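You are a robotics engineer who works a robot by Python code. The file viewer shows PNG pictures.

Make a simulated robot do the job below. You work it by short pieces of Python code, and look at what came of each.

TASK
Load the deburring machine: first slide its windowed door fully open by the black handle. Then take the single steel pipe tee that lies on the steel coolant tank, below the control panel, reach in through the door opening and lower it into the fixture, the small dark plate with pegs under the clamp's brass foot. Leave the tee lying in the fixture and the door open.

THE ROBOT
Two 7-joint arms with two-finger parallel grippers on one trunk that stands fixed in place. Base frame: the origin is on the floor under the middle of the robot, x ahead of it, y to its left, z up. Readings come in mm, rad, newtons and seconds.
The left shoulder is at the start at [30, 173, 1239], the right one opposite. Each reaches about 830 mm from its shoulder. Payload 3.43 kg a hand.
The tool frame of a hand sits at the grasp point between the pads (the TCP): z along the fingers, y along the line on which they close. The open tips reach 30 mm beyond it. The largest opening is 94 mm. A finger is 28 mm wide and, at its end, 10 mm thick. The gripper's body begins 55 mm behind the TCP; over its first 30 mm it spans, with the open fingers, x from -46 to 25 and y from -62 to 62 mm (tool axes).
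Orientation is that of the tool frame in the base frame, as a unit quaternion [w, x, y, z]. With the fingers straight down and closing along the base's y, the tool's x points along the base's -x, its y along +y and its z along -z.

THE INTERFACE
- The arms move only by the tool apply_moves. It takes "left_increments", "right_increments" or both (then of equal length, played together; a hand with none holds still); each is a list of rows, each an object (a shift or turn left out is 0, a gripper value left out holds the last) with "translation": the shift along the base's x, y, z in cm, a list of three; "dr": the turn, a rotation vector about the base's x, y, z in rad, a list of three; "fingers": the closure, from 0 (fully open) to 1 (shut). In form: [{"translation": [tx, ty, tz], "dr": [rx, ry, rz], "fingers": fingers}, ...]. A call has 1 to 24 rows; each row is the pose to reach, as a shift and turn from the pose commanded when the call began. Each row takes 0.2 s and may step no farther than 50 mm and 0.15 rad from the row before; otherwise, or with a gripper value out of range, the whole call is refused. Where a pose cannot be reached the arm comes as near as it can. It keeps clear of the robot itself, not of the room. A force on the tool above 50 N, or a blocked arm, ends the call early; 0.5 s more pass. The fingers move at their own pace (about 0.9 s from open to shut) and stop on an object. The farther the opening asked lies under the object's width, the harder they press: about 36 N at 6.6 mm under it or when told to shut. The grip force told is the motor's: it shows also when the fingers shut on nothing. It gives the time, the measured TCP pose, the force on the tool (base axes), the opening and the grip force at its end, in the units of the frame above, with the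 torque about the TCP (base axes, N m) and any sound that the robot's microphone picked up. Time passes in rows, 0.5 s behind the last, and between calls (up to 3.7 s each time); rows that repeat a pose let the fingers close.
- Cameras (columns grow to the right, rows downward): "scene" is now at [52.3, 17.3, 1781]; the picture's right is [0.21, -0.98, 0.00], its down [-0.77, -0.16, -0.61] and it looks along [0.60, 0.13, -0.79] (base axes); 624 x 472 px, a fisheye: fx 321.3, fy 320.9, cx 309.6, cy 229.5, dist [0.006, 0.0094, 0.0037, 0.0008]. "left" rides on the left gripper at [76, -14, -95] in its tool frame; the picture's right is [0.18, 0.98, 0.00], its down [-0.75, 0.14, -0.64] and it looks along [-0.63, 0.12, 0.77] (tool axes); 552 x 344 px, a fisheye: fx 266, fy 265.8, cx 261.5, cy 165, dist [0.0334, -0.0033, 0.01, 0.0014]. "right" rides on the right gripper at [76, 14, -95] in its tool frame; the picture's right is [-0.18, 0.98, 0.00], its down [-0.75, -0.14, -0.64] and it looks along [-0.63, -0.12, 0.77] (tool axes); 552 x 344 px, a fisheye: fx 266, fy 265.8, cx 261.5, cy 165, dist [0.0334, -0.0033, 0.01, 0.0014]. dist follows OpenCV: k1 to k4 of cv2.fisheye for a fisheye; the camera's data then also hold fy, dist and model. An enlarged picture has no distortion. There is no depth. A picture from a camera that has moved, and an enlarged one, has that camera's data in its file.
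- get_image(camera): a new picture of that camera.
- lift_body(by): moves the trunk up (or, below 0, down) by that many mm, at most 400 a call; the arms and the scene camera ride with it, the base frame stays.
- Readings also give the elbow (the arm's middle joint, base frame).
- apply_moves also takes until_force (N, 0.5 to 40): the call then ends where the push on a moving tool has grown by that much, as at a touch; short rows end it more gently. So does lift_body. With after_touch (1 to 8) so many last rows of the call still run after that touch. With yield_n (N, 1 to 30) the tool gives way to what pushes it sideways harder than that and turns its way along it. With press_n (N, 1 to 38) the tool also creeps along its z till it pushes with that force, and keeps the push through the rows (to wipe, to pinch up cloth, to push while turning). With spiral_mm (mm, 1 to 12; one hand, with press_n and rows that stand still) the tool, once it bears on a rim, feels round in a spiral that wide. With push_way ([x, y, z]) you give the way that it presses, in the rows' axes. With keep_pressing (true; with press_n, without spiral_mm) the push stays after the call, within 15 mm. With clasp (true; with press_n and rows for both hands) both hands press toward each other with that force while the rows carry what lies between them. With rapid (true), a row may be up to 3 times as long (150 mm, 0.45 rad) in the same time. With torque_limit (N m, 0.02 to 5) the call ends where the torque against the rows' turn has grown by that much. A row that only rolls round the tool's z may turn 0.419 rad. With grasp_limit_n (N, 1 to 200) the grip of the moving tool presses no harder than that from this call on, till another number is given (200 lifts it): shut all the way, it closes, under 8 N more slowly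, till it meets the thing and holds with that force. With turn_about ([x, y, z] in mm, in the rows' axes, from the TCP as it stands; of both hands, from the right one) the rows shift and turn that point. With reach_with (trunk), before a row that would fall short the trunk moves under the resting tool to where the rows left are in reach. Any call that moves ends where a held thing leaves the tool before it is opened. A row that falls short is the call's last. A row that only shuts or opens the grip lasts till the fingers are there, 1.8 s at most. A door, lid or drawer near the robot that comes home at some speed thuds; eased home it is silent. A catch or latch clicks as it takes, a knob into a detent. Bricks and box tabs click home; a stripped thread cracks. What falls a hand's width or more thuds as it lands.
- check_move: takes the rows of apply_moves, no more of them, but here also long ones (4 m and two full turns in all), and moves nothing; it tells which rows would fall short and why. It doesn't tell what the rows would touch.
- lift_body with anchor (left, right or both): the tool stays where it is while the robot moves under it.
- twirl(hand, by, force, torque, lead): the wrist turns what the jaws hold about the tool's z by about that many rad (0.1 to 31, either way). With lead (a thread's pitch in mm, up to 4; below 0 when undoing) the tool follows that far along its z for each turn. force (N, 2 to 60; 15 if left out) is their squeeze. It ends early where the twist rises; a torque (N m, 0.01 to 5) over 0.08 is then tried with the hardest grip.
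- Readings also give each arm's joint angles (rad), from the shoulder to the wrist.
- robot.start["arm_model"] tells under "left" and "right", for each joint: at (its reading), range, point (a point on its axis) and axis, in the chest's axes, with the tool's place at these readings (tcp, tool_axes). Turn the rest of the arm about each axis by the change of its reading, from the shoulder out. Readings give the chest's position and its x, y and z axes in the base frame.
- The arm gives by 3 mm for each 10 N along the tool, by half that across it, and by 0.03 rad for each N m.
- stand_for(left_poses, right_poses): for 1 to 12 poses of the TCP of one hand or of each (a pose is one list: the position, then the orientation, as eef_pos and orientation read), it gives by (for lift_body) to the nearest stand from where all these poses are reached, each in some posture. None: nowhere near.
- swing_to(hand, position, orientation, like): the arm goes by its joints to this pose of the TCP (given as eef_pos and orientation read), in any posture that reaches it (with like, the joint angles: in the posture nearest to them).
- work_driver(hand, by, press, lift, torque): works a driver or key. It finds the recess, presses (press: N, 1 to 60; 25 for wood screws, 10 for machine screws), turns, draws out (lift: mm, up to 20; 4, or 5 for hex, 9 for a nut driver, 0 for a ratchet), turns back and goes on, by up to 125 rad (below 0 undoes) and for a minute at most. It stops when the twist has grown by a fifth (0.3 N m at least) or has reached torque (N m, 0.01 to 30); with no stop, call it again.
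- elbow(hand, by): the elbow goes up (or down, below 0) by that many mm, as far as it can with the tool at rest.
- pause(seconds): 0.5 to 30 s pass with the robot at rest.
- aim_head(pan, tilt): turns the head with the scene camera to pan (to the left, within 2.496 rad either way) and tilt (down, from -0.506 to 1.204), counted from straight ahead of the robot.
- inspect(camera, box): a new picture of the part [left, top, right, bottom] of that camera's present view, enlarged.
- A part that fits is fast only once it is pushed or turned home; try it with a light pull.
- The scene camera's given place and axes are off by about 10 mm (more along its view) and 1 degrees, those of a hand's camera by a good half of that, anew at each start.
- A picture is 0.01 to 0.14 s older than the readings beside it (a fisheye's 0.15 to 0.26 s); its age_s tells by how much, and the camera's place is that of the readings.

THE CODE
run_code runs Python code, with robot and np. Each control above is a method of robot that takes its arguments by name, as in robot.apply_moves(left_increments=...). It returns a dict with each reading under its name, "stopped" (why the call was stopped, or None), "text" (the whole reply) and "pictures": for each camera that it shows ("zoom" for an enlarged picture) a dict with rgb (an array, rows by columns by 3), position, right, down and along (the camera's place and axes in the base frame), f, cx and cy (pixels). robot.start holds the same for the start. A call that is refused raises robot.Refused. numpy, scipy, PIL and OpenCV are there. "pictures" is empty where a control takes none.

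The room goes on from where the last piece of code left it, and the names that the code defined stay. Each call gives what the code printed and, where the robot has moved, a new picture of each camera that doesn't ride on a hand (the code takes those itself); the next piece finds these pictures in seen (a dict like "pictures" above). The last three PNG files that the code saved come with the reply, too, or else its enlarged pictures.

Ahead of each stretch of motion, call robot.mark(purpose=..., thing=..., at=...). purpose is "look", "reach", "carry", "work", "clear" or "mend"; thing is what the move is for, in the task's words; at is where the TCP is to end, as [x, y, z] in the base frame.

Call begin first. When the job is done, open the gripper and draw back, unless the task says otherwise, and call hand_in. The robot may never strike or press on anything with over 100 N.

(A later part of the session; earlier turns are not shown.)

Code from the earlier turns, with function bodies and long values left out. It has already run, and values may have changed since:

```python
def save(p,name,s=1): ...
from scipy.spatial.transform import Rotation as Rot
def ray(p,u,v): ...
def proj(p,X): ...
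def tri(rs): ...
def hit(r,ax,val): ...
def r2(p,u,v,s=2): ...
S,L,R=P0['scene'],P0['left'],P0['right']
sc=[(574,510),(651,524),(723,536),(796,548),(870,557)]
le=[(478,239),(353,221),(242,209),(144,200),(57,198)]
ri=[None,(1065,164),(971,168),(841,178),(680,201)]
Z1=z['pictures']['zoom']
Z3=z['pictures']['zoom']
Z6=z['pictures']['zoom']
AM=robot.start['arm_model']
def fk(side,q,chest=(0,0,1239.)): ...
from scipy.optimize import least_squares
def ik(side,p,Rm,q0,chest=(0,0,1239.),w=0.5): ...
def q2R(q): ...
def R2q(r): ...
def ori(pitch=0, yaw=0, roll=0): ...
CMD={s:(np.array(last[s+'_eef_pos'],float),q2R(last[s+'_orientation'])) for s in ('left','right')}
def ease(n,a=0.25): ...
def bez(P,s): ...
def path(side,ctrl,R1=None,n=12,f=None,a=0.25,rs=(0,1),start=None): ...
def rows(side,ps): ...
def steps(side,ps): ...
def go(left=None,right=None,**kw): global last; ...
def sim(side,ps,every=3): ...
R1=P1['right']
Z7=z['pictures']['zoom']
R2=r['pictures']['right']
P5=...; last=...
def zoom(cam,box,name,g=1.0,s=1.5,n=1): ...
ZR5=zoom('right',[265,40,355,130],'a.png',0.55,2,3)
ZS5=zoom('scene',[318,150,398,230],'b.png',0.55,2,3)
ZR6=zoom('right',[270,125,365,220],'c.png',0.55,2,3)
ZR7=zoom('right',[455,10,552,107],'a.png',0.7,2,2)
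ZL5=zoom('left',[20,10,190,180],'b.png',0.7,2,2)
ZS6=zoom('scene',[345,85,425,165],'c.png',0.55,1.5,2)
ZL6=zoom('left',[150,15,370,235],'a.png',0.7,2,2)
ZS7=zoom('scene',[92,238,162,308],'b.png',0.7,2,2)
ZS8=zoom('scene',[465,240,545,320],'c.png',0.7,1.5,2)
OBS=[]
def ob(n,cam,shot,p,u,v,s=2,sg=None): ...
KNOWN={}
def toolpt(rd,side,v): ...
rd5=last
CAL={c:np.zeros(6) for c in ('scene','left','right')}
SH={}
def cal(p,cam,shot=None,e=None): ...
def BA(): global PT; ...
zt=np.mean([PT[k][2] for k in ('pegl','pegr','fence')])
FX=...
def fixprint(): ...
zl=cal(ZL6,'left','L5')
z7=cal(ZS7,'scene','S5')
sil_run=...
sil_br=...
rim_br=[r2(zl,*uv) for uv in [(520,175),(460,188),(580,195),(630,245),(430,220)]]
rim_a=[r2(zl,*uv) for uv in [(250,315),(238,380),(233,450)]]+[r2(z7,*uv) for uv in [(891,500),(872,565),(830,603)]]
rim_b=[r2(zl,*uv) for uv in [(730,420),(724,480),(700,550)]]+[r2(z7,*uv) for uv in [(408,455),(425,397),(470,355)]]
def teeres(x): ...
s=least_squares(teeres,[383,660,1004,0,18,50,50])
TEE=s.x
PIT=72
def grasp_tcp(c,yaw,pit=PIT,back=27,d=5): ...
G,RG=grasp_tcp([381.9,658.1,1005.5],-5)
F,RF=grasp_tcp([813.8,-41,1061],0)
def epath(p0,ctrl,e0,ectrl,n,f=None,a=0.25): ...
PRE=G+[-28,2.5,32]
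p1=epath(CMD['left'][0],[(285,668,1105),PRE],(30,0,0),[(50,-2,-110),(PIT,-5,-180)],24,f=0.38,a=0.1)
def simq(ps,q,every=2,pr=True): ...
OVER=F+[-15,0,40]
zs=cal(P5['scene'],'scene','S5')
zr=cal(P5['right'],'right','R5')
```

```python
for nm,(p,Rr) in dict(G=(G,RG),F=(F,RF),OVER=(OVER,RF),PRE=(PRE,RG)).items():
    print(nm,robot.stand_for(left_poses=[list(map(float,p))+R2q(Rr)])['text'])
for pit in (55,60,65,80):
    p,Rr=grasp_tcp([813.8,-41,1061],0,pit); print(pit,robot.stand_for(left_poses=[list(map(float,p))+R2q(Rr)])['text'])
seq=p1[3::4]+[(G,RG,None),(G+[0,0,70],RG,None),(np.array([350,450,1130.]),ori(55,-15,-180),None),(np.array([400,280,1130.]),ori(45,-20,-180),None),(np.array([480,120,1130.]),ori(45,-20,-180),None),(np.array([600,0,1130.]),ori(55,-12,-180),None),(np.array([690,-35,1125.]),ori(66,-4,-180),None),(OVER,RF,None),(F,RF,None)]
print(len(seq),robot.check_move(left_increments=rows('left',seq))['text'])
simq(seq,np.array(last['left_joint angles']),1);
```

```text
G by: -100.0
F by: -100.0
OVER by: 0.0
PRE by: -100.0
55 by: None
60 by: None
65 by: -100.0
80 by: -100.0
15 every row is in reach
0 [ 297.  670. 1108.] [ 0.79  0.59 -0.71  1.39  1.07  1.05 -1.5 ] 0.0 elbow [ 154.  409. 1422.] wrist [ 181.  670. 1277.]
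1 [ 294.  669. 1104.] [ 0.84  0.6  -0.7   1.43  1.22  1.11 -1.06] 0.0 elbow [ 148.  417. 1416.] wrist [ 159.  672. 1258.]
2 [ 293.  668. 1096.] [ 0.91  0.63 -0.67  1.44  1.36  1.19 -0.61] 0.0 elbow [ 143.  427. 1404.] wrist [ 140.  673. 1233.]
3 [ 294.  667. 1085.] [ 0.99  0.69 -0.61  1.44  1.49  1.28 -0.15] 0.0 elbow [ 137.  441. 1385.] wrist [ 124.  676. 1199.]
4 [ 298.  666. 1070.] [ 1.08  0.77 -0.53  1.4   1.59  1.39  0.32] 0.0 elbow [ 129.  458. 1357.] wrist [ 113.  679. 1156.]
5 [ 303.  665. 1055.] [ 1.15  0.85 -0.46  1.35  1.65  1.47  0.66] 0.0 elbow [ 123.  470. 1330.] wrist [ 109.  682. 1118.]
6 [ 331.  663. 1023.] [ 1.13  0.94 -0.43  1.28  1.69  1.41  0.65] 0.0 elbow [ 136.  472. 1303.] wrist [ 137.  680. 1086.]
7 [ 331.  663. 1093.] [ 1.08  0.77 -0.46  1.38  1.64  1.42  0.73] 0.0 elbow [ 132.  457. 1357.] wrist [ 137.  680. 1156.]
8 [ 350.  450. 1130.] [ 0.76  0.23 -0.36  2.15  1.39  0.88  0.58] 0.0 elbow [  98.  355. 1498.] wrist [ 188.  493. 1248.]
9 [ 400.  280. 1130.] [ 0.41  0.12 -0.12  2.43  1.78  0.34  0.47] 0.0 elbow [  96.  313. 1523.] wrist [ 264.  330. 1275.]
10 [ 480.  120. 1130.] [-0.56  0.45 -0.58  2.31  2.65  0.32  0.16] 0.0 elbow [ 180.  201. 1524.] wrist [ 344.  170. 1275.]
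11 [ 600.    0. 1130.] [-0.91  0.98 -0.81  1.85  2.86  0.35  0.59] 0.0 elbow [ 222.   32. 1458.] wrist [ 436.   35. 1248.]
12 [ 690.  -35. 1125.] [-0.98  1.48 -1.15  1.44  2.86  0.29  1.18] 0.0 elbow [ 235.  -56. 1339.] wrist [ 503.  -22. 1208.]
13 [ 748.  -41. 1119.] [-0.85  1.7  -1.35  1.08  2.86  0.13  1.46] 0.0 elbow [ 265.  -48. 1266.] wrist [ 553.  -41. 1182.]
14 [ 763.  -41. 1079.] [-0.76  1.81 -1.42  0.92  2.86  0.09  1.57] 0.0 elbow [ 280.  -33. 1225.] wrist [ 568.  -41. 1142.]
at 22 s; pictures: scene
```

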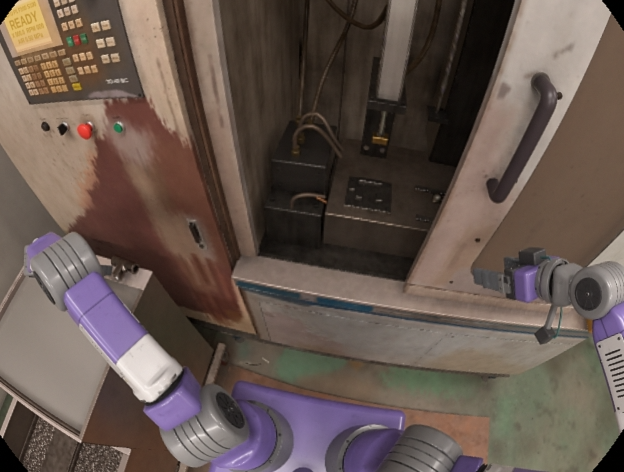

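```python
robot.mark(purpose='reach',thing='steel pipe tee',at=[float(v) for v in PRE.round()])
rd6=go(left=p1)
r=robot.get_image(camera='left'); L6=r['pictures']['left']; save(L6,'a.png',2)
ZL7=zoom('left',[170,40,370,240],'b.png',0.7,2,2)
ZR8=zoom('right',[510,25,552,67],'c.png',0.7,2,2)
```

```text
time_s: 27.6
left_eef_pos: [303.9, 665.1, 1056.0]
left_orientation: [0.027, 0.809, -0.033, 0.587]
left_force: [0.1, -0.4, 0.1]
left_moment: [0.02, -0.02, 0.0]
left_gripper_width: 58.2
left_gripper_force: 0.1
left_joint angles: [1.134, 0.86, -0.482, 1.347, 1.667, 1.48, 0.672]
left_elbow: [126.7, 468.7, 1327.0]
right_eef_pos: [360.9, -279.1, 1338.2]
right_orientation: [0.331, -0.225, 0.913, 0.08]
right_force: [-0.2, -1.7, 0.8]
right_moment: [-0.02, 0.0, 0.02]
right_gripper_width: 70.4
right_gripper_force: 0.0
right_joint angles: [-1.025, -0.653, -0.775, 2.089, -0.672, 0.988, -0.148]
right_elbow: [-37.7, -420.7, 1438.4]
left joints allow a turn about the tool's z of: [3.665, -2.269]
trunk travel left (down, up): [-356.0, 54.0]
chest position: [-0.7, -0.4, 1238.4]
chest axes: [[1.0, 0.0, 0.0], [0.0, 1.0, 0.0], [0.0, 0.0, 1.0]]
head pan, tilt: [0.209, 0.915]
at 28 s; pictures: scene, a.png, b.png, c.png
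```

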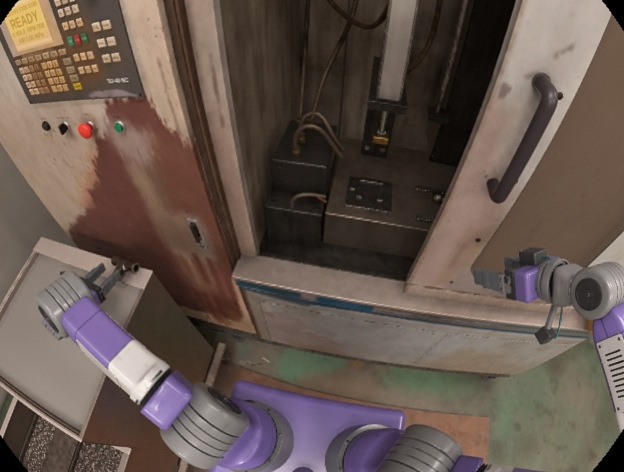

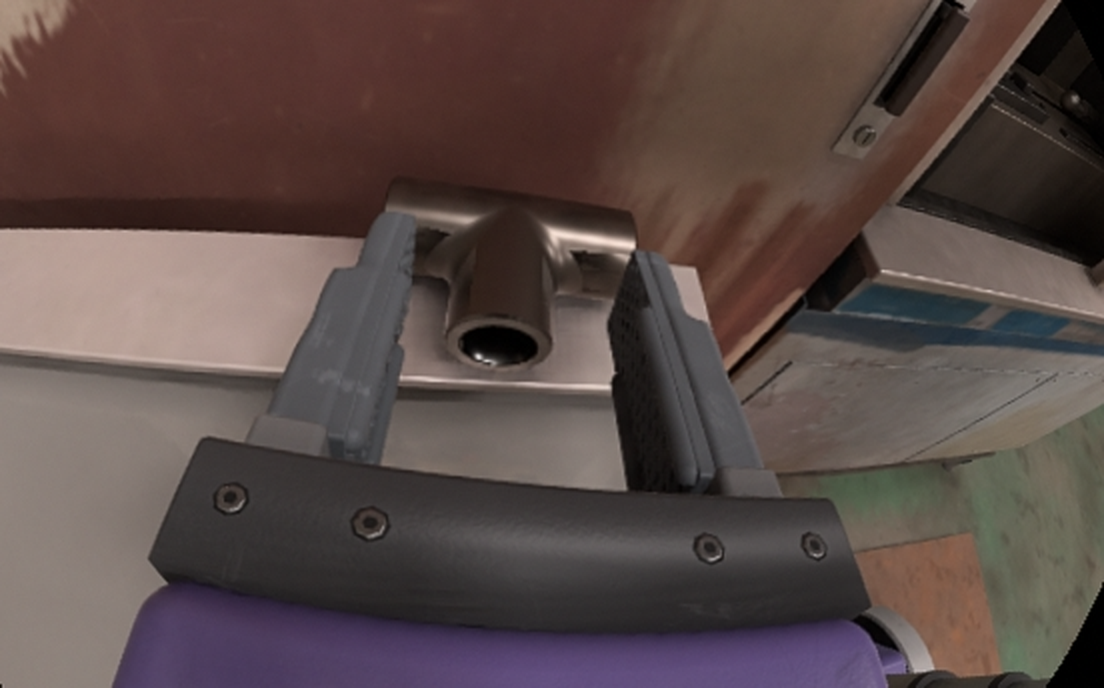

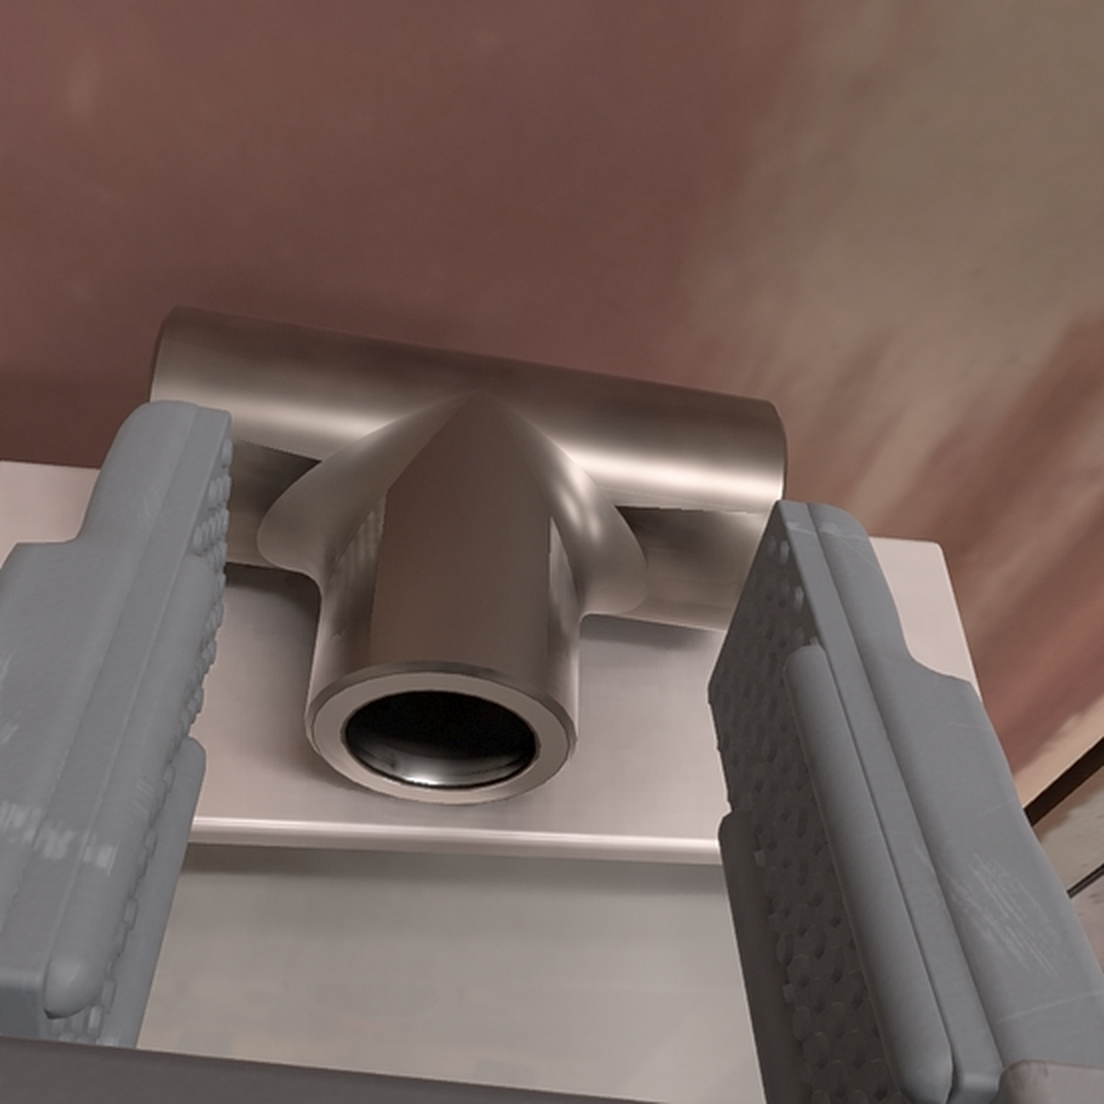

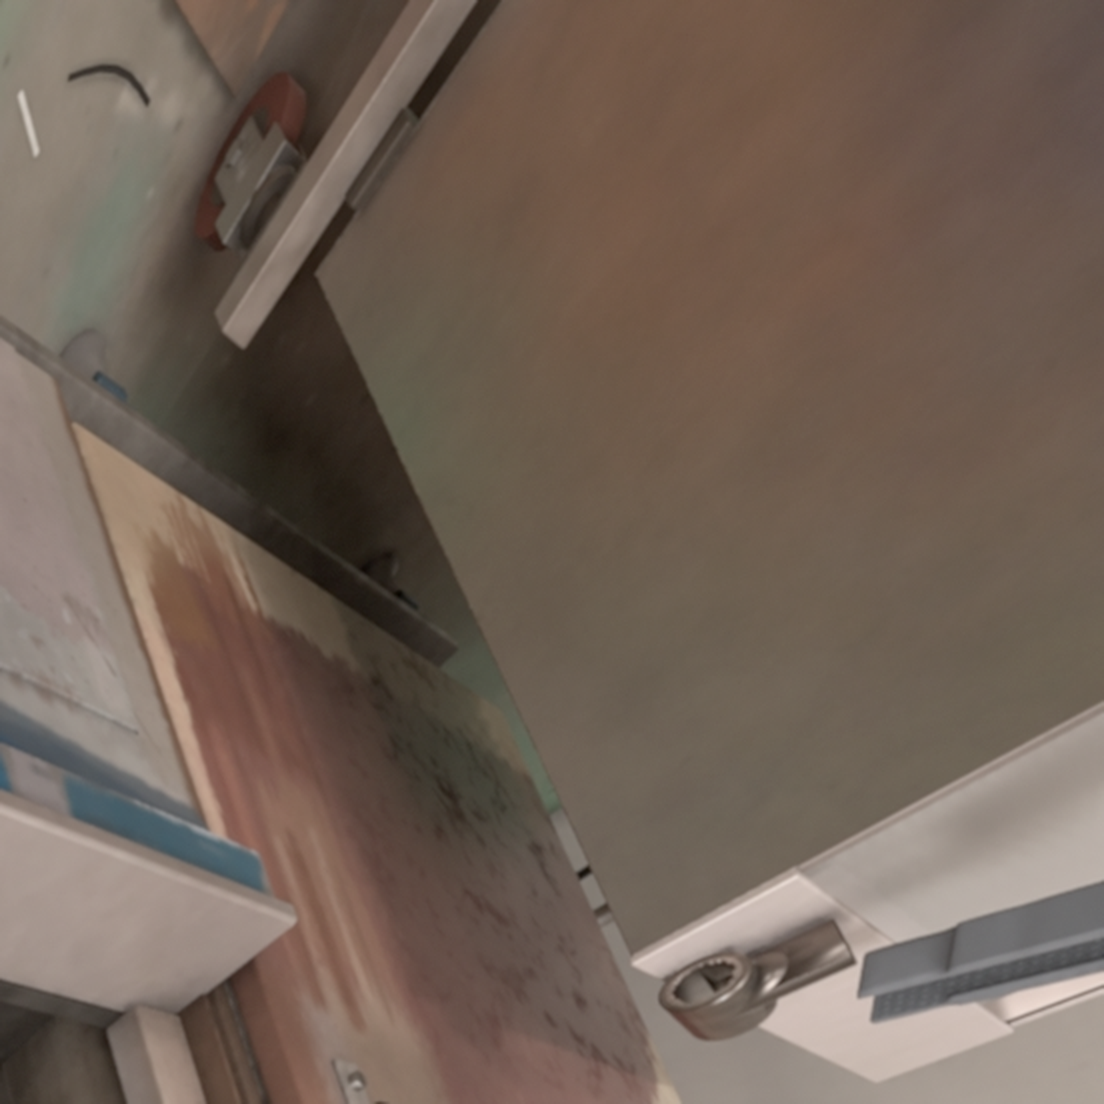

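```python
ob('key','left','L6',L6,864,136); ob('sill','left','L6',L6,879,272); ob('tf','left','L6',ZL7,941,544); ob('br','left','L6',ZL7,441,738)
for n,v,uv in [('h1',(14,-29.1,30),(230,412)),('h3',(14,29.1,30),(779,500)),('h4',(-14,29.1,30),(708,685))]:
    KNOWN[n]=(toolpt(rd6,'left',v),1.0); ob(n,'left','L6',ZL7,*uv,sg=.003)
ob('h3','right','R6',ZR8,858,997,sg=.002); ob('h1','right','R6',ZR8,871,1020,sg=.002)
ob('tf','right','R6',ZR8,633,962); ob('tn','right','R6',ZR8,796,873); ob('sill','right','R6',ZR8,296,917); ob('key','right','R6',ZR8,358,1081)
BA()
for n in ('br','run','tf','tn','key','pegl','pl'): print(n,PT[n].round(1))
zl=cal(ZL6,'left','L5'); z7=cal(ZS7,'scene','S5'); zm=cal(ZL7,'left','L6')
sil_run=[r2(zl,*uv) for uv in [(275,287),(340,301),(660,380),(715,393),(245,482),(400,510),(550,541),(675,568)]]+[r2(z7,*uv) for uv in [(510,348),(680,397),(850,448),(720,588),(790,606),(450,504)]]+[r2(zm,*uv) for uv in [(182,307),(400,341),(600,373),(765,400),(235,563),(300,572),(600,614),(715,630)]]
sil_br=[r2(zl,*uv) for uv in [(421,245),(409,315),(634,320),(614,368)]]+[r2(z7,*uv) for uv in [(430,609),(495,524),(590,696),(650,618)]]+[r2(zm,*uv) for uv in [(318,615),(307,705),(581,635),(579,725)]]
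rim_br=[r2(zl,*uv) for uv in [(520,175),(460,188),(580,195),(630,245),(430,220)]]+[r2(zm,*uv) for uv in [(450,804),(365,789),(535,786)]]
rim_a=[r2(zl,*uv) for uv in [(250,315),(238,380),(233,450)]]+[r2(z7,*uv) for uv in [(891,500),(872,565),(830,603)]]+[r2(zm,*uv) for uv in [(786,440),(787,480)]]
rim_b=[r2(zl,*uv) for uv in [(730,420),(724,480),(700,550)]]+[r2(z7,*uv) for uv in [(408,455),(425,397),(470,355)]]+[r2(zm,*uv) for uv in [(160,330),(150,385)]]
s=least_squares(teeres,TEE); TEE=s.x; print(TEE,np.degrees(TEE[3]),s.fun.round(1))
fixprint()
print(q2R(rd6['left_orientation']).as_matrix(),RG.as_matrix())
```

```text
scene [ 1.675  8.673 -2.617] [ 0.469  0.782 -0.17 ]
left [ 0.757 -3.723 -2.176] [0.196 0.033 0.296]
right [-1.357  0.539  1.488] [0.043 0.074 0.039]
rms 0.5364161025818889 [('key', 'L5', 2.1)]
br [ 332.2  662.8 1006.3]
run [ 376.7  609.  1010.1]
tf [392.5 564.6 987. ]
tn [328.1 565.2 986. ]
key [ 495.   421.9 1024.2]
pegl [ 759.9    2.  1057. ]
pl [ 729.4   33.  1042.1]
[ 381.48   658.705 1006.155   -0.083   18.738   47.273   49.425] -4.7808262095996055 [-0.4 -0.  -0.1 -0.   0.7 -0.2 -0.4 -0.3  0.4  0.4 -0.1 -0.1 -0.7 -0.9 -0.9 -0.4 -0.1  0.1  0.8  0.7  0.4  0.2  0.2  0.2  0.4  0.5 -0.6  0.3 -0.3 -0.5  0.5
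  0.2  0.4  0.4  0.3  0.4  0.4  0.2  0.1  0.4  0.7  0.1  0.   0.1  0.1  0.1  0.5  0.2  0.4  0.2  0.   0.1  0.2  0.4  0.1  0.3  0.3  0.5  0.4  1.3 -2.   0.
 -0.  -0. ]
fence [array([ 836.3,   -2.2, 1057.3]), array([ 836.6,  -78.7, 1057.3]), array([ 852.1,  -78.9, 1057.3]), array([ 852.2,   -1.4, 1057.3])]
pegL [array([ 759.4,    2. , 1057.3]), array([ 759.8,  -16.4, 1057.3]), array([ 791.1,  -17.2, 1057.3]), array([ 790.5,    2.7, 1057.3])]
pegR [array([ 759.6,  -63.8, 1057.3]), array([ 760.1,  -82.4, 1057.3]), array([ 791.5,  -83.1, 1057.3]), array([ 790.8,  -63.1, 1057.3])]
stop [array([ 794.4,   24.3, 1053.9]), array([ 794.9,   10.4, 1053.9]), array([ 833.4,   10.1, 1053.9]), array([ 832.8,   25. , 1053.9])]
plate [array([ 728.9,   33.1, 1042.1]), array([ 729. , -113.1, 1042.1]), array([ 866.2, -114.6, 1042.1]), array([ 866.4,   33.7, 1042.1])]
[[ 0.309 -0.085  0.947]
 [-0.022 -0.996 -0.082]
 [ 0.951  0.005 -0.31 ]] [[ 0.308 -0.087  0.947]
 [-0.027 -0.996 -0.083]
 [ 0.951 -0.    -0.309]]
at 28 s; pictures: none, as the robot has not moved
```

```python
G,RG=grasp_tcp(TEE[:3],-4.9,d=5.5)
off=np.array(rd6['left_eef_pos'])-CMD['left'][0]; print(G,off)
robot.mark(purpose='reach',thing='steel pipe tee',at=[float(v) for v in G.round()])
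ps=path('left',[G-off*.7],RG,n=6,f=0.42,a=0.45); ps+=[(ps[-1][0],ps[-1][1],1.0)]
rd7=go(left=ps)
ZL8=zoom('left',[160,60,370,260],'b.png',0.7,2,1)
ZR9=zoom('right',[525,38,552,65],'c.png',0.7,2,1)
```

```text
[ 330.462  663.079 1023.24 ] [1.011 0.037 0.915]
time_s: 30.2
left_eef_pos: [330.8, 664.4, 1022.8]
left_orientation: [0.028, 0.808, -0.033, 0.588]
left_force: [-0.1, 0.7, 1.4]
left_moment: [-0.02, -0.05, 0.02]
left_gripper_width: 38.1
left_gripper_force: 36.3
left_joint angles: [1.122, 0.948, -0.445, 1.279, 1.707, 1.426, 0.66]
left_elbow: [139.5, 471.0, 1302.8]
right_eef_pos: [360.8, -279.0, 1338.3]
right_orientation: [0.331, -0.225, 0.913, 0.08]
right_force: [0.5, -0.1, 0.1]
right_moment: [0.03, 0.0, -0.02]
right_gripper_width: 70.4
right_gripper_force: 0.0
right_joint angles: [-1.025, -0.651, -0.775, 2.089, -0.672, 0.988, -0.148]
right_elbow: [-37.7, -420.7, 1438.4]
left joints allow a turn about the tool's z of: [3.665, -2.269]
trunk travel left (down, up): [-356.0, 54.0]
chest position: [-0.7, -0.3, 1238.4]
chest axes: [[1.0, 0.0, 0.0], [0.0, 1.0, -0.0001], [0.0, 0.0001, 1.0]]
head pan, tilt: [0.209, 0.915]
at 30 s; pictures: scene, b.png, c.png
```

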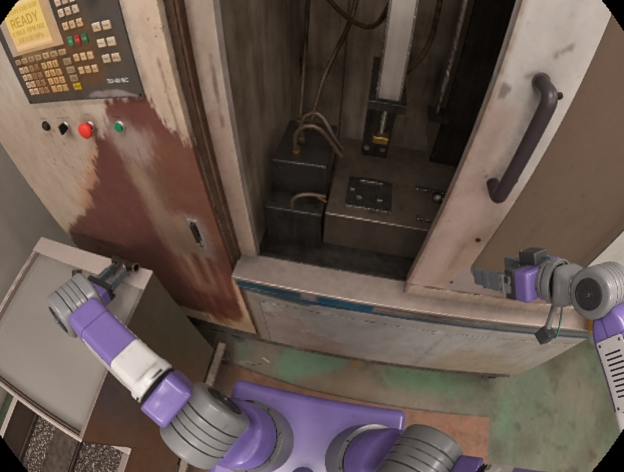

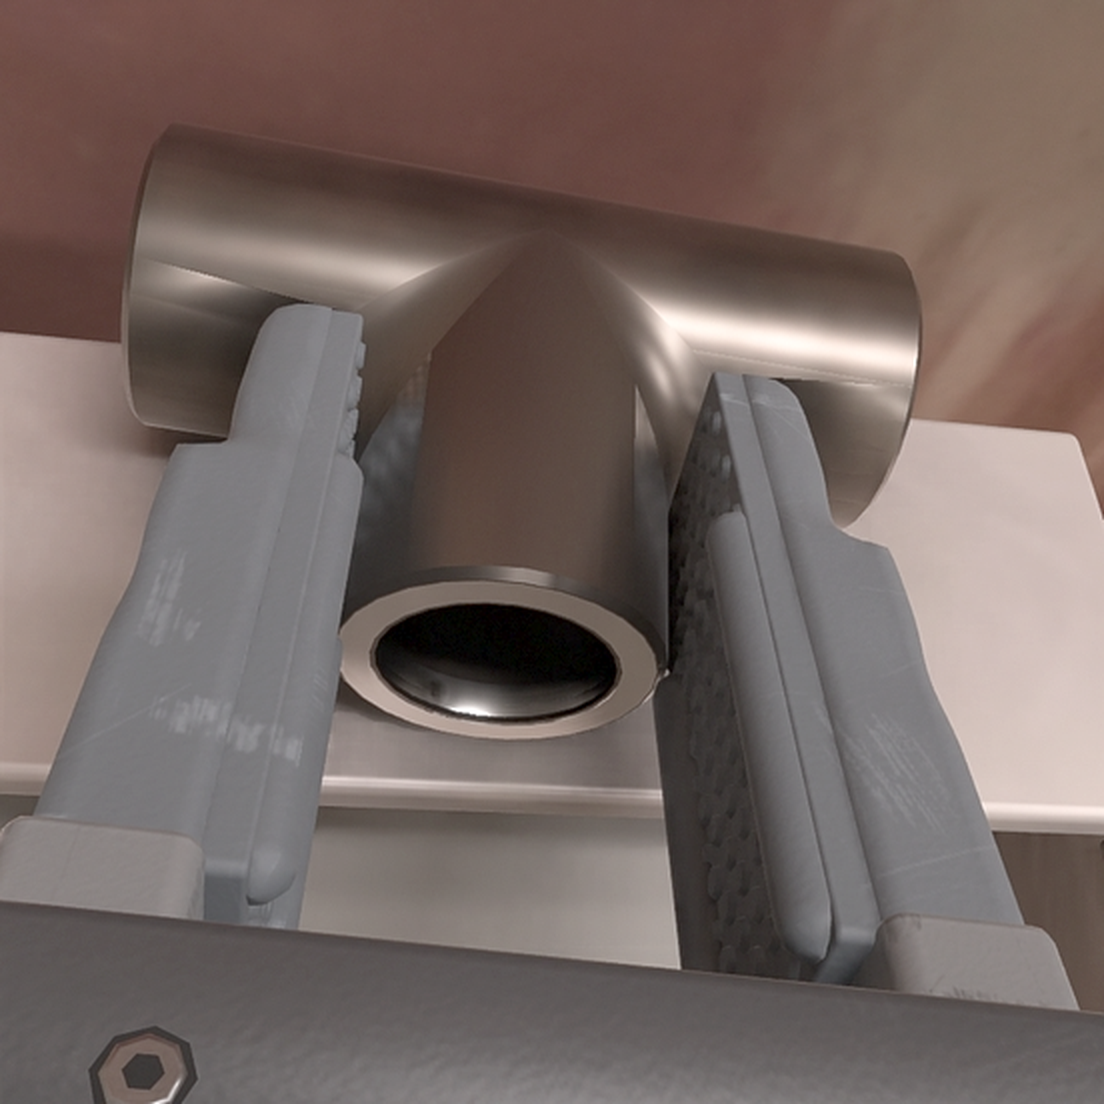

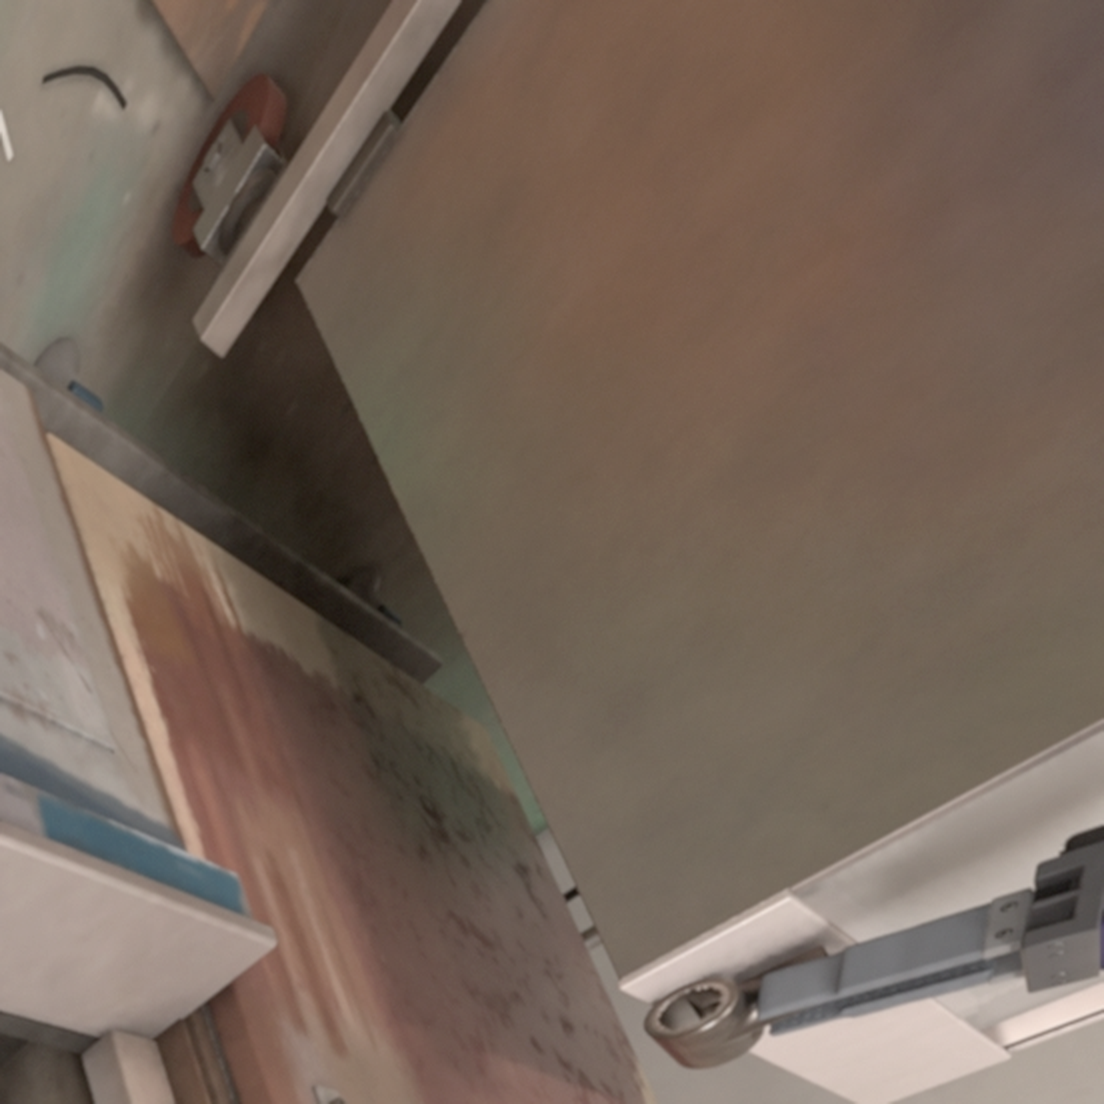

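```python
robot.mark(purpose='carry',thing='steel pipe tee',at=[330,663,1055])
ps=path('left',[CMD['left'][0]+[0,0,32]],None,n=5,a=0.45)
rd8=go(left=ps)
ZL9=zoom('left',[160,60,370,260],'b.png',0.7,2,1)
```

```text
time_s: 31.5
left_eef_pos: [329.8, 663.5, 1054.9]
left_orientation: [0.025, 0.808, -0.033, 0.587]
left_force: [0.1, 0.5, -6.0]
left_moment: [0.05, 0.24, 0.02]
left_gripper_width: 38.1
left_gripper_force: 35.7
left_joint angles: [1.101, 0.862, -0.454, 1.337, 1.681, 1.421, 0.684]
left_elbow: [134.9, 466.2, 1331.6]
right_eef_pos: [361.2, -278.6, 1338.3]
right_orientation: [0.331, -0.225, 0.913, 0.08]
right_force: [-0.2, -0.4, 0.6]
right_moment: [-0.01, -0.03, 0.03]
right_gripper_width: 70.4
right_gripper_force: 0.1
right_joint angles: [-1.025, -0.651, -0.775, 2.089, -0.672, 0.988, -0.148]
right_elbow: [-37.7, -420.7, 1438.4]
left joints allow a turn about the tool's z of: [3.665, -2.269]
trunk travel left (down, up): [-356.0, 54.0]
chest position: [-0.4, 0.1, 1238.4]
chest axes: [[1.0, 0.0, -0.0002], [0.0, 1.0, -0.0004], [0.0002, 0.0004, 1.0]]
head pan, tilt: [0.209, 0.915]
at 32 s; pictures: scene, b.png
```

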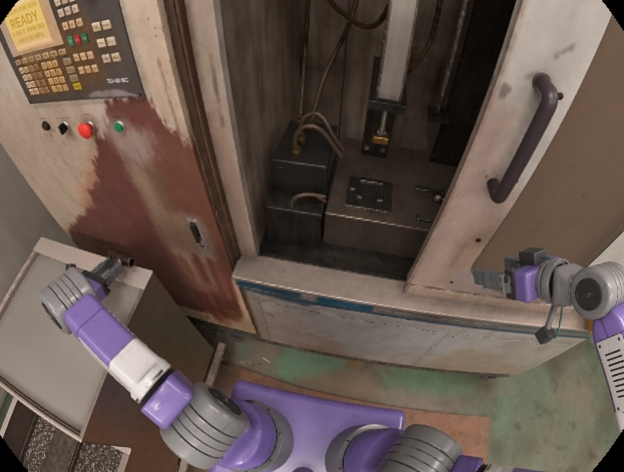

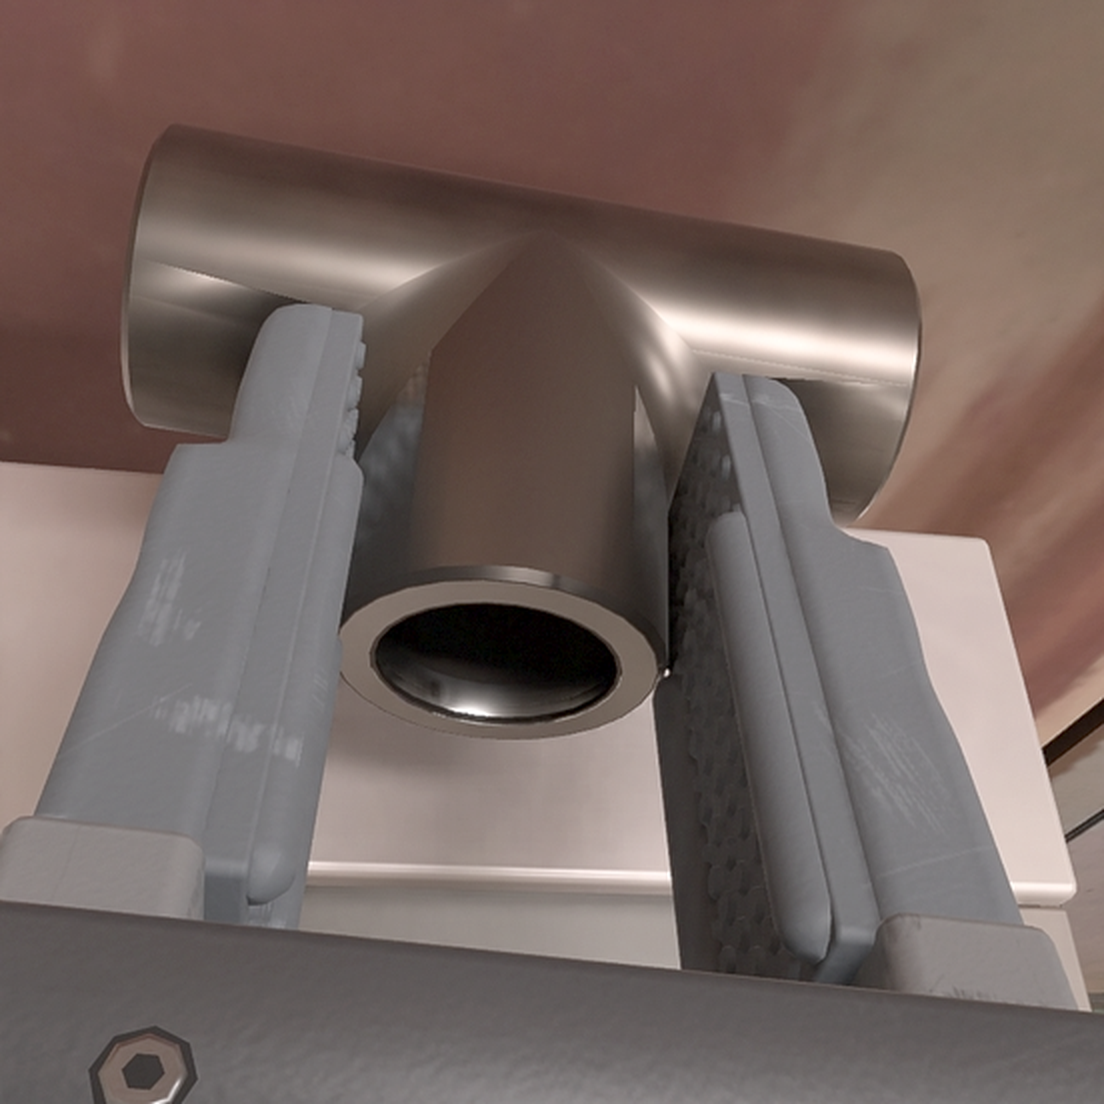

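```python
R7=q2R(rd7['left_orientation']); TEE_T=R7.inv().apply(TEE[:3]-np.array(rd7['left_eef_pos'])); TEE_T[1]=0; print(TEE_T)
ch=np.array(last['chest position']); q0=np.array(last['left_joint angles'])
WP=np.array([598,-38,1128.]); RW=ori(70,-2,-180)
qe,_=ik('left',WP,RW.as_matrix(),np.array([-.5,1,-.3,1.7,.8,-.8,2.2]),ch); print(qe)
rg=np.array(AM['left']['range']); N=21
def jb(x,u): return bez([q0,x[:7],x[7:14],x[14:21],x[21:28]],u)
def clear(p,Rm):
    out=[]
    for s in (-48,48):
        t=p+Rm@(TEE_T+[0,s,0]); dx=max(478-t[0],0); dy=max(325-t[1],0); out.append(np.hypot(dx,dy)-19+min(max(478-t[0],325-t[1]),0))
    return min(out)
def cost(x):
    Q=np.array([jb(x,u) for u in np.linspace(0,1,N)]); Fk=[fk('left',q,ch) for q in Q]; P=np.array([f[0] for f in Fk])
    r=[np.diff(Q,axis=0).ravel()*10,np.diff(P,axis=0).ravel()*.03]
    r.append([max(0,55-clear(f[0],f[1]))*.3 for f in Fk]); r.append(np.maximum(0,Q[:,3]-2.42)*100)
    r.append([max(0,(1055+min(i,5)*9)-p[2])*.1 for i,p in enumerate(P)])
    r.append((P[-1]-WP)*3); r.append(Rot.from_matrix(Fk[-1][1]@RW.as_matrix().T).as_rotvec()*600)
    return np.concatenate(r)
x0=np.r_[[.8,.3,-.4,2,1.4,.9,.7],[.1,0,-.2,2.8,1.1,0,1.2],[-.4,.6,-.2,2.2,.9,-.5,1.8],qe]
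s=least_squares(cost,x0,max_nfev=60); XJ=s.x
uu=np.linspace(0,1,201); FK=[fk('left',jb(XJ,u),ch) for u in uu]
for i in range(0,201,16):
    p,Rm,pts=FK[i]; z=Rm[:,2]; print(p.round(),jb(XJ,uu[i]).round(2),'z',z.round(2),'y',Rm[:,1].round(2),round(clear(p,Rm)),pts[3].round())
print(np.linalg.norm(np.diff([f[0] for f in FK],axis=0),axis=1).sum())
```

```text
[-0.182  0.    53.633]
[-0.501  0.947 -0.072  1.852  0.641 -0.914  2.605]
[ 330.  663. 1055.] [ 1.1   0.86 -0.45  1.34  1.68  1.42  0.68] z [ 0.95 -0.08 -0.31] y [-0.08 -1.    0.  ] 74 [ 136.  466. 1329.]
[ 343.  613. 1070.] [ 1.01  0.72 -0.45  1.53  1.55  1.33  0.86] z [ 0.91 -0.16 -0.39] y [-0.08 -0.97  0.21] 64 [ 142.  446. 1374.]
[ 353.  548. 1084.] [ 0.92  0.58 -0.43  1.73  1.42  1.23  1.04] z [ 0.85 -0.26 -0.46] y [-0.06 -0.91  0.4 ] 58 [ 143.  420. 1416.]
[ 361.  475. 1096.] [ 0.81  0.46 -0.39  1.9   1.29  1.12  1.23] z [ 0.76 -0.37 -0.53] y [-0.04 -0.84  0.53] 55 [ 138.  394. 1450.]
[ 367.  403. 1102.] [ 0.7   0.36 -0.35  2.05  1.17  0.98  1.4 ] z [ 0.66 -0.47 -0.59] y [-0.02 -0.8   0.6 ] 56 [ 133.  369. 1476.]
[ 373.  339. 1104.] [ 0.57  0.3  -0.3   2.16  1.07  0.82  1.57] z [ 0.54 -0.51 -0.66] y [-0.01 -0.79  0.61] 57 [ 131.  348. 1492.]
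[ 385.  286. 1101.] [ 0.44  0.27 -0.23  2.22  0.99  0.64  1.72] z [ 0.45 -0.5  -0.74] y [-0.02 -0.83  0.55] 54 [ 135.  332. 1501.]
[ 409.  242. 1098.] [ 0.3   0.29 -0.16  2.24  0.92  0.44  1.86] z [ 0.41 -0.43 -0.8 ] y [-0.05 -0.89  0.46] 59 [ 149.  316. 1504.]
[ 447.  198. 1098.] [ 0.16  0.35 -0.09  2.21  0.87  0.22  1.98] z [ 0.44 -0.34 -0.83] y [-0.1  -0.94  0.33] 81 [ 171.  297. 1503.]
[ 494.  147. 1104.] [ 0.02  0.45 -0.02  2.15  0.83 -0.03  2.1 ] z [ 0.53 -0.25 -0.81] y [-0.13 -0.97  0.21] 125 [ 201.  272. 1496.]
[ 539.   88. 1114.] [-0.11  0.57  0.04  2.07  0.8  -0.29  2.2 ] z [ 0.66 -0.17 -0.73] y [-0.14 -0.98  0.11] 180 [ 233.  237. 1483.]
[ 573.   28. 1123.] [-0.23  0.72  0.09  1.97  0.75 -0.56  2.31] z [ 0.79 -0.11 -0.61] y [-0.11 -0.99  0.04] 236 [ 262.  195. 1464.]
[ 593.  -21. 1128.] [-0.33  0.87  0.1   1.89  0.68 -0.84  2.42] z [ 0.9  -0.06 -0.44] y [-0.06 -1.    0.01] 282 [ 284.  151. 1438.]
781.004631051504
at 32 s; pictures: none, as the robot has not moved
```

```python
def cost2(x):
    Fk=[fk('left',jb(x,u),ch) for u in np.linspace(0,1,N)]
    return np.r_[cost(x),[6*f[1][2,1] for f in Fk]]
s=least_squares(cost2,XJ,max_nfev=40); XJ2=s.x
FK=[fk('left',jb(XJ2,u),ch) for u in uu]
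Pp=np.array([f[0] for f in FK]); Rs=Rot.from_matrix([f[1] for f in FK]); Qq=np.array([jb(XJ2,u) for u in uu])
dl=np.sqrt((np.diff(Pp,axis=0)**2).sum(1)+(200*(Rs[1:]*Rs[:-1].inv()).magnitude())**2); l=np.r_[0,np.cumsum(dl)]; l/=l[-1]
e0=CMD['left'][0]-Pp[0]; pc=[]
for s_ in ease(24,0.22):
    u=np.interp(s_,l,uu); p,Rm,pts=fk('left',jb(XJ2,u),ch); pc.append((p+e0*(1-s_),Rot.from_matrix(Rm),None))
    print(p.round(),jb(XJ2,u).round(2),'z',Rm[:,2].round(2),'ytilt',Rm[2,1].round(2),round(clear(p,Rm)))
pc[-1]=(WP,RW,None)
print(steps('left',pc)); simq(pc+[(OVER,RF,None),(F,RF,None)],q0,2)
print(robot.check_move(left_increments=rows('left',pc))['text'])
print(robot.check_move(left_increments=rows('left',pc[2:]+[(OVER,RF,None),(F,RF,None)]))['text'])
```

```text
[ 331.  662. 1056.] [ 1.1   0.85 -0.45  1.34  1.67  1.41  0.69] z [ 0.94 -0.08 -0.32] ytilt -0.0 73
[ 334.  658. 1059.] [ 1.08  0.82 -0.45  1.37  1.64  1.37  0.69] z [ 0.93 -0.08 -0.36] ytilt -0.0 71
[ 340.  646. 1066.] [ 1.04  0.75 -0.44  1.43  1.56  1.28  0.71] z [ 0.9  -0.09 -0.43] ytilt -0.01 66
[ 346.  621. 1076.] [ 0.98  0.65 -0.43  1.54  1.45  1.16  0.73] z [ 0.85 -0.11 -0.52] ytilt -0.01 61
[ 350.  583. 1086.] [ 0.91  0.54 -0.4   1.68  1.34  1.03  0.77] z [ 0.79 -0.14 -0.6 ] ytilt 0.01 58
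[ 354.  541. 1092.] [ 0.85  0.44 -0.38  1.81  1.24  0.92  0.82] z [ 0.73 -0.18 -0.66] ytilt 0.03 56
[ 356.  497. 1097.] [ 0.79  0.36 -0.35  1.93  1.16  0.82  0.87] z [ 0.68 -0.21 -0.71] ytilt 0.05 55
[ 357.  453. 1100.] [ 0.72  0.29 -0.31  2.04  1.08  0.73  0.93] z [ 0.62 -0.25 -0.74] ytilt 0.07 55
[ 357.  408. 1101.] [ 0.66  0.23 -0.27  2.14  1.02  0.63  1.  ] z [ 0.57 -0.28 -0.77] ytilt 0.09 55
[ 357.  364. 1101.] [ 0.59  0.18 -0.23  2.24  0.96  0.53  1.08] z [ 0.52 -0.3  -0.8 ] ytilt 0.1 56
[ 358.  319. 1101.] [ 0.51  0.15 -0.17  2.32  0.9   0.42  1.18] z [ 0.47 -0.3  -0.83] ytilt 0.09 56
[ 365.  274. 1099.] [ 0.41  0.15 -0.1   2.39  0.85  0.28  1.32] z [ 0.44 -0.29 -0.85] ytilt 0.07 54
[ 383.  232. 1098.] [ 0.31  0.19 -0.03  2.41  0.81  0.13  1.48] z [ 0.44 -0.26 -0.86] ytilt 0.04 62
[ 411.  196. 1099.] [ 0.22  0.26  0.04  2.39  0.79 -0.01  1.63] z [ 0.47 -0.23 -0.85] ytilt -0.0 81
[ 441.  162. 1101.] [ 0.14  0.34  0.1   2.34  0.78 -0.13  1.76] z [ 0.52 -0.2  -0.83] ytilt -0.03 111
[ 471.  129. 1104.] [ 0.08  0.43  0.14  2.28  0.77 -0.25  1.87] z [ 0.58 -0.19 -0.79] ytilt -0.04 142
[ 499.   97. 1106.] [ 0.02  0.52  0.18  2.21  0.76 -0.37  1.98] z [ 0.64 -0.17 -0.75] ytilt -0.04 173
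[ 526.   64. 1110.] [-0.04  0.61  0.21  2.14  0.74 -0.49  2.08] z [ 0.7  -0.16 -0.7 ] ytilt -0.03 204
[ 551.   31. 1113.] [-0.09  0.71  0.24  2.05  0.72 -0.62  2.17] z [ 0.77 -0.14 -0.63] ytilt -0.02 235
[ 573.    2. 1116.] [-0.15  0.81  0.25  1.97  0.7  -0.76  2.26] z [ 0.83 -0.1  -0.55] ytilt -0.0 262
[ 587.  -20. 1120.] [-0.19  0.89  0.26  1.91  0.66 -0.9   2.32] z [ 0.89 -0.07 -0.46] ytilt 0.0 282
[ 595.  -32. 1125.] [-0.22  0.94  0.26  1.87  0.63 -0.99  2.36] z [ 0.92 -0.05 -0.39] ytilt 0.0 293
[ 597.  -37. 1127.] [-0.24  0.96  0.26  1.86  0.61 -1.04  2.38] z [ 0.94 -0.04 -0.35] ytilt 0.0 297
[ 598.  -38. 1128.] [-0.24  0.97  0.26  1.85  0.61 -1.05  2.38] z [ 0.94 -0.03 -0.34] ytilt -0.0 298
(np.float64(45.785657990762004), 0.12136110181331232)
0 [ 331.  662. 1055.] [ 1.09  0.86 -0.46  1.34  1.68  1.41  0.68] 0.0 elbow [ 137.  465. 1331.] wrist [ 137.  679. 1121.]
2 [ 339.  646. 1066.] [ 1.    0.77 -0.51  1.43  1.6   1.32  0.7 ] 0.0 elbow [ 148.  449. 1362.] wrist [ 155.  665. 1154.]
4 [ 350.  583. 1085.] [ 0.78  0.58 -0.6   1.68  1.42  1.12  0.75] 0.0 elbow [ 158.  406. 1424.] wrist [ 189.  612. 1208.]
6 [ 355.  497. 1096.] [ 0.56  0.4  -0.63  1.93  1.25  0.92  0.82] 0.0 elbow [ 148.  364. 1473.] wrist [ 217.  541. 1241.]
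8 [ 357.  408. 1101.] [ 0.36  0.26 -0.61  2.14  1.11  0.71  0.93] 0.0 elbow [ 127.  333. 1503.] wrist [ 240.  465. 1259.]
10 [ 358.  319. 1100.] [ 0.16  0.18 -0.55  2.32  1.01  0.47  1.09] 0.0 elbow [ 112.  311. 1520.] wrist [ 261.  381. 1270.]
12 [ 383.  232. 1098.] [-0.04  0.21 -0.4   2.41  1.1   0.19  1.21] 0.0 elbow [ 129.  289. 1525.] wrist [ 293.  285. 1274.]
14 [ 441.  162. 1101.] [-0.55  0.43 -0.69  2.34  2.08  0.21  0.57] 0.0 elbow [ 176.  210. 1525.] wrist [ 334.  204. 1271.]
16 [ 499.   97. 1106.] [-0.82  0.69 -0.83  2.21  2.47  0.33  0.56] 0.0 elbow [ 201.  116. 1508.] wrist [ 368.  132. 1260.]
18 [ 551.   31. 1113.] [-0.99  0.95 -0.89  2.05  2.82  0.41  0.63] 0.0 elbow [ 204.   29. 1471.] wrist [ 394.   59. 1241.]
20 [ 587.  -20. 1120.] [-1.25  1.44 -1.2   1.91  2.86  0.49  1.23] 0.0 elbow [ 163.  -93. 1366.] wrist [ 405.   -5. 1214.]
22 [ 597.  -37. 1127.] [-1.34  1.72 -1.37  1.86  2.86  0.49  1.57] 0.0 elbow [ 137. -128. 1289.] wrist [ 406.  -29. 1199.]
24 [ 748.  -41. 1119.] [-0.86  1.72 -1.37  1.08  2.78  0.14  1.57] 0.0 elbow [ 264.  -49. 1262.] wrist [ 553.  -41. 1182.]
25 [ 763.  -41. 1079.] [-0.76  1.82 -1.43  0.92  2.84  0.09  1.6 ] 0.0 elbow [ 280.  -33. 1225.] wrist [ 568.  -41. 1142.]
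every row is in reach
every row is in reach
at 32 s; pictures: scene
```

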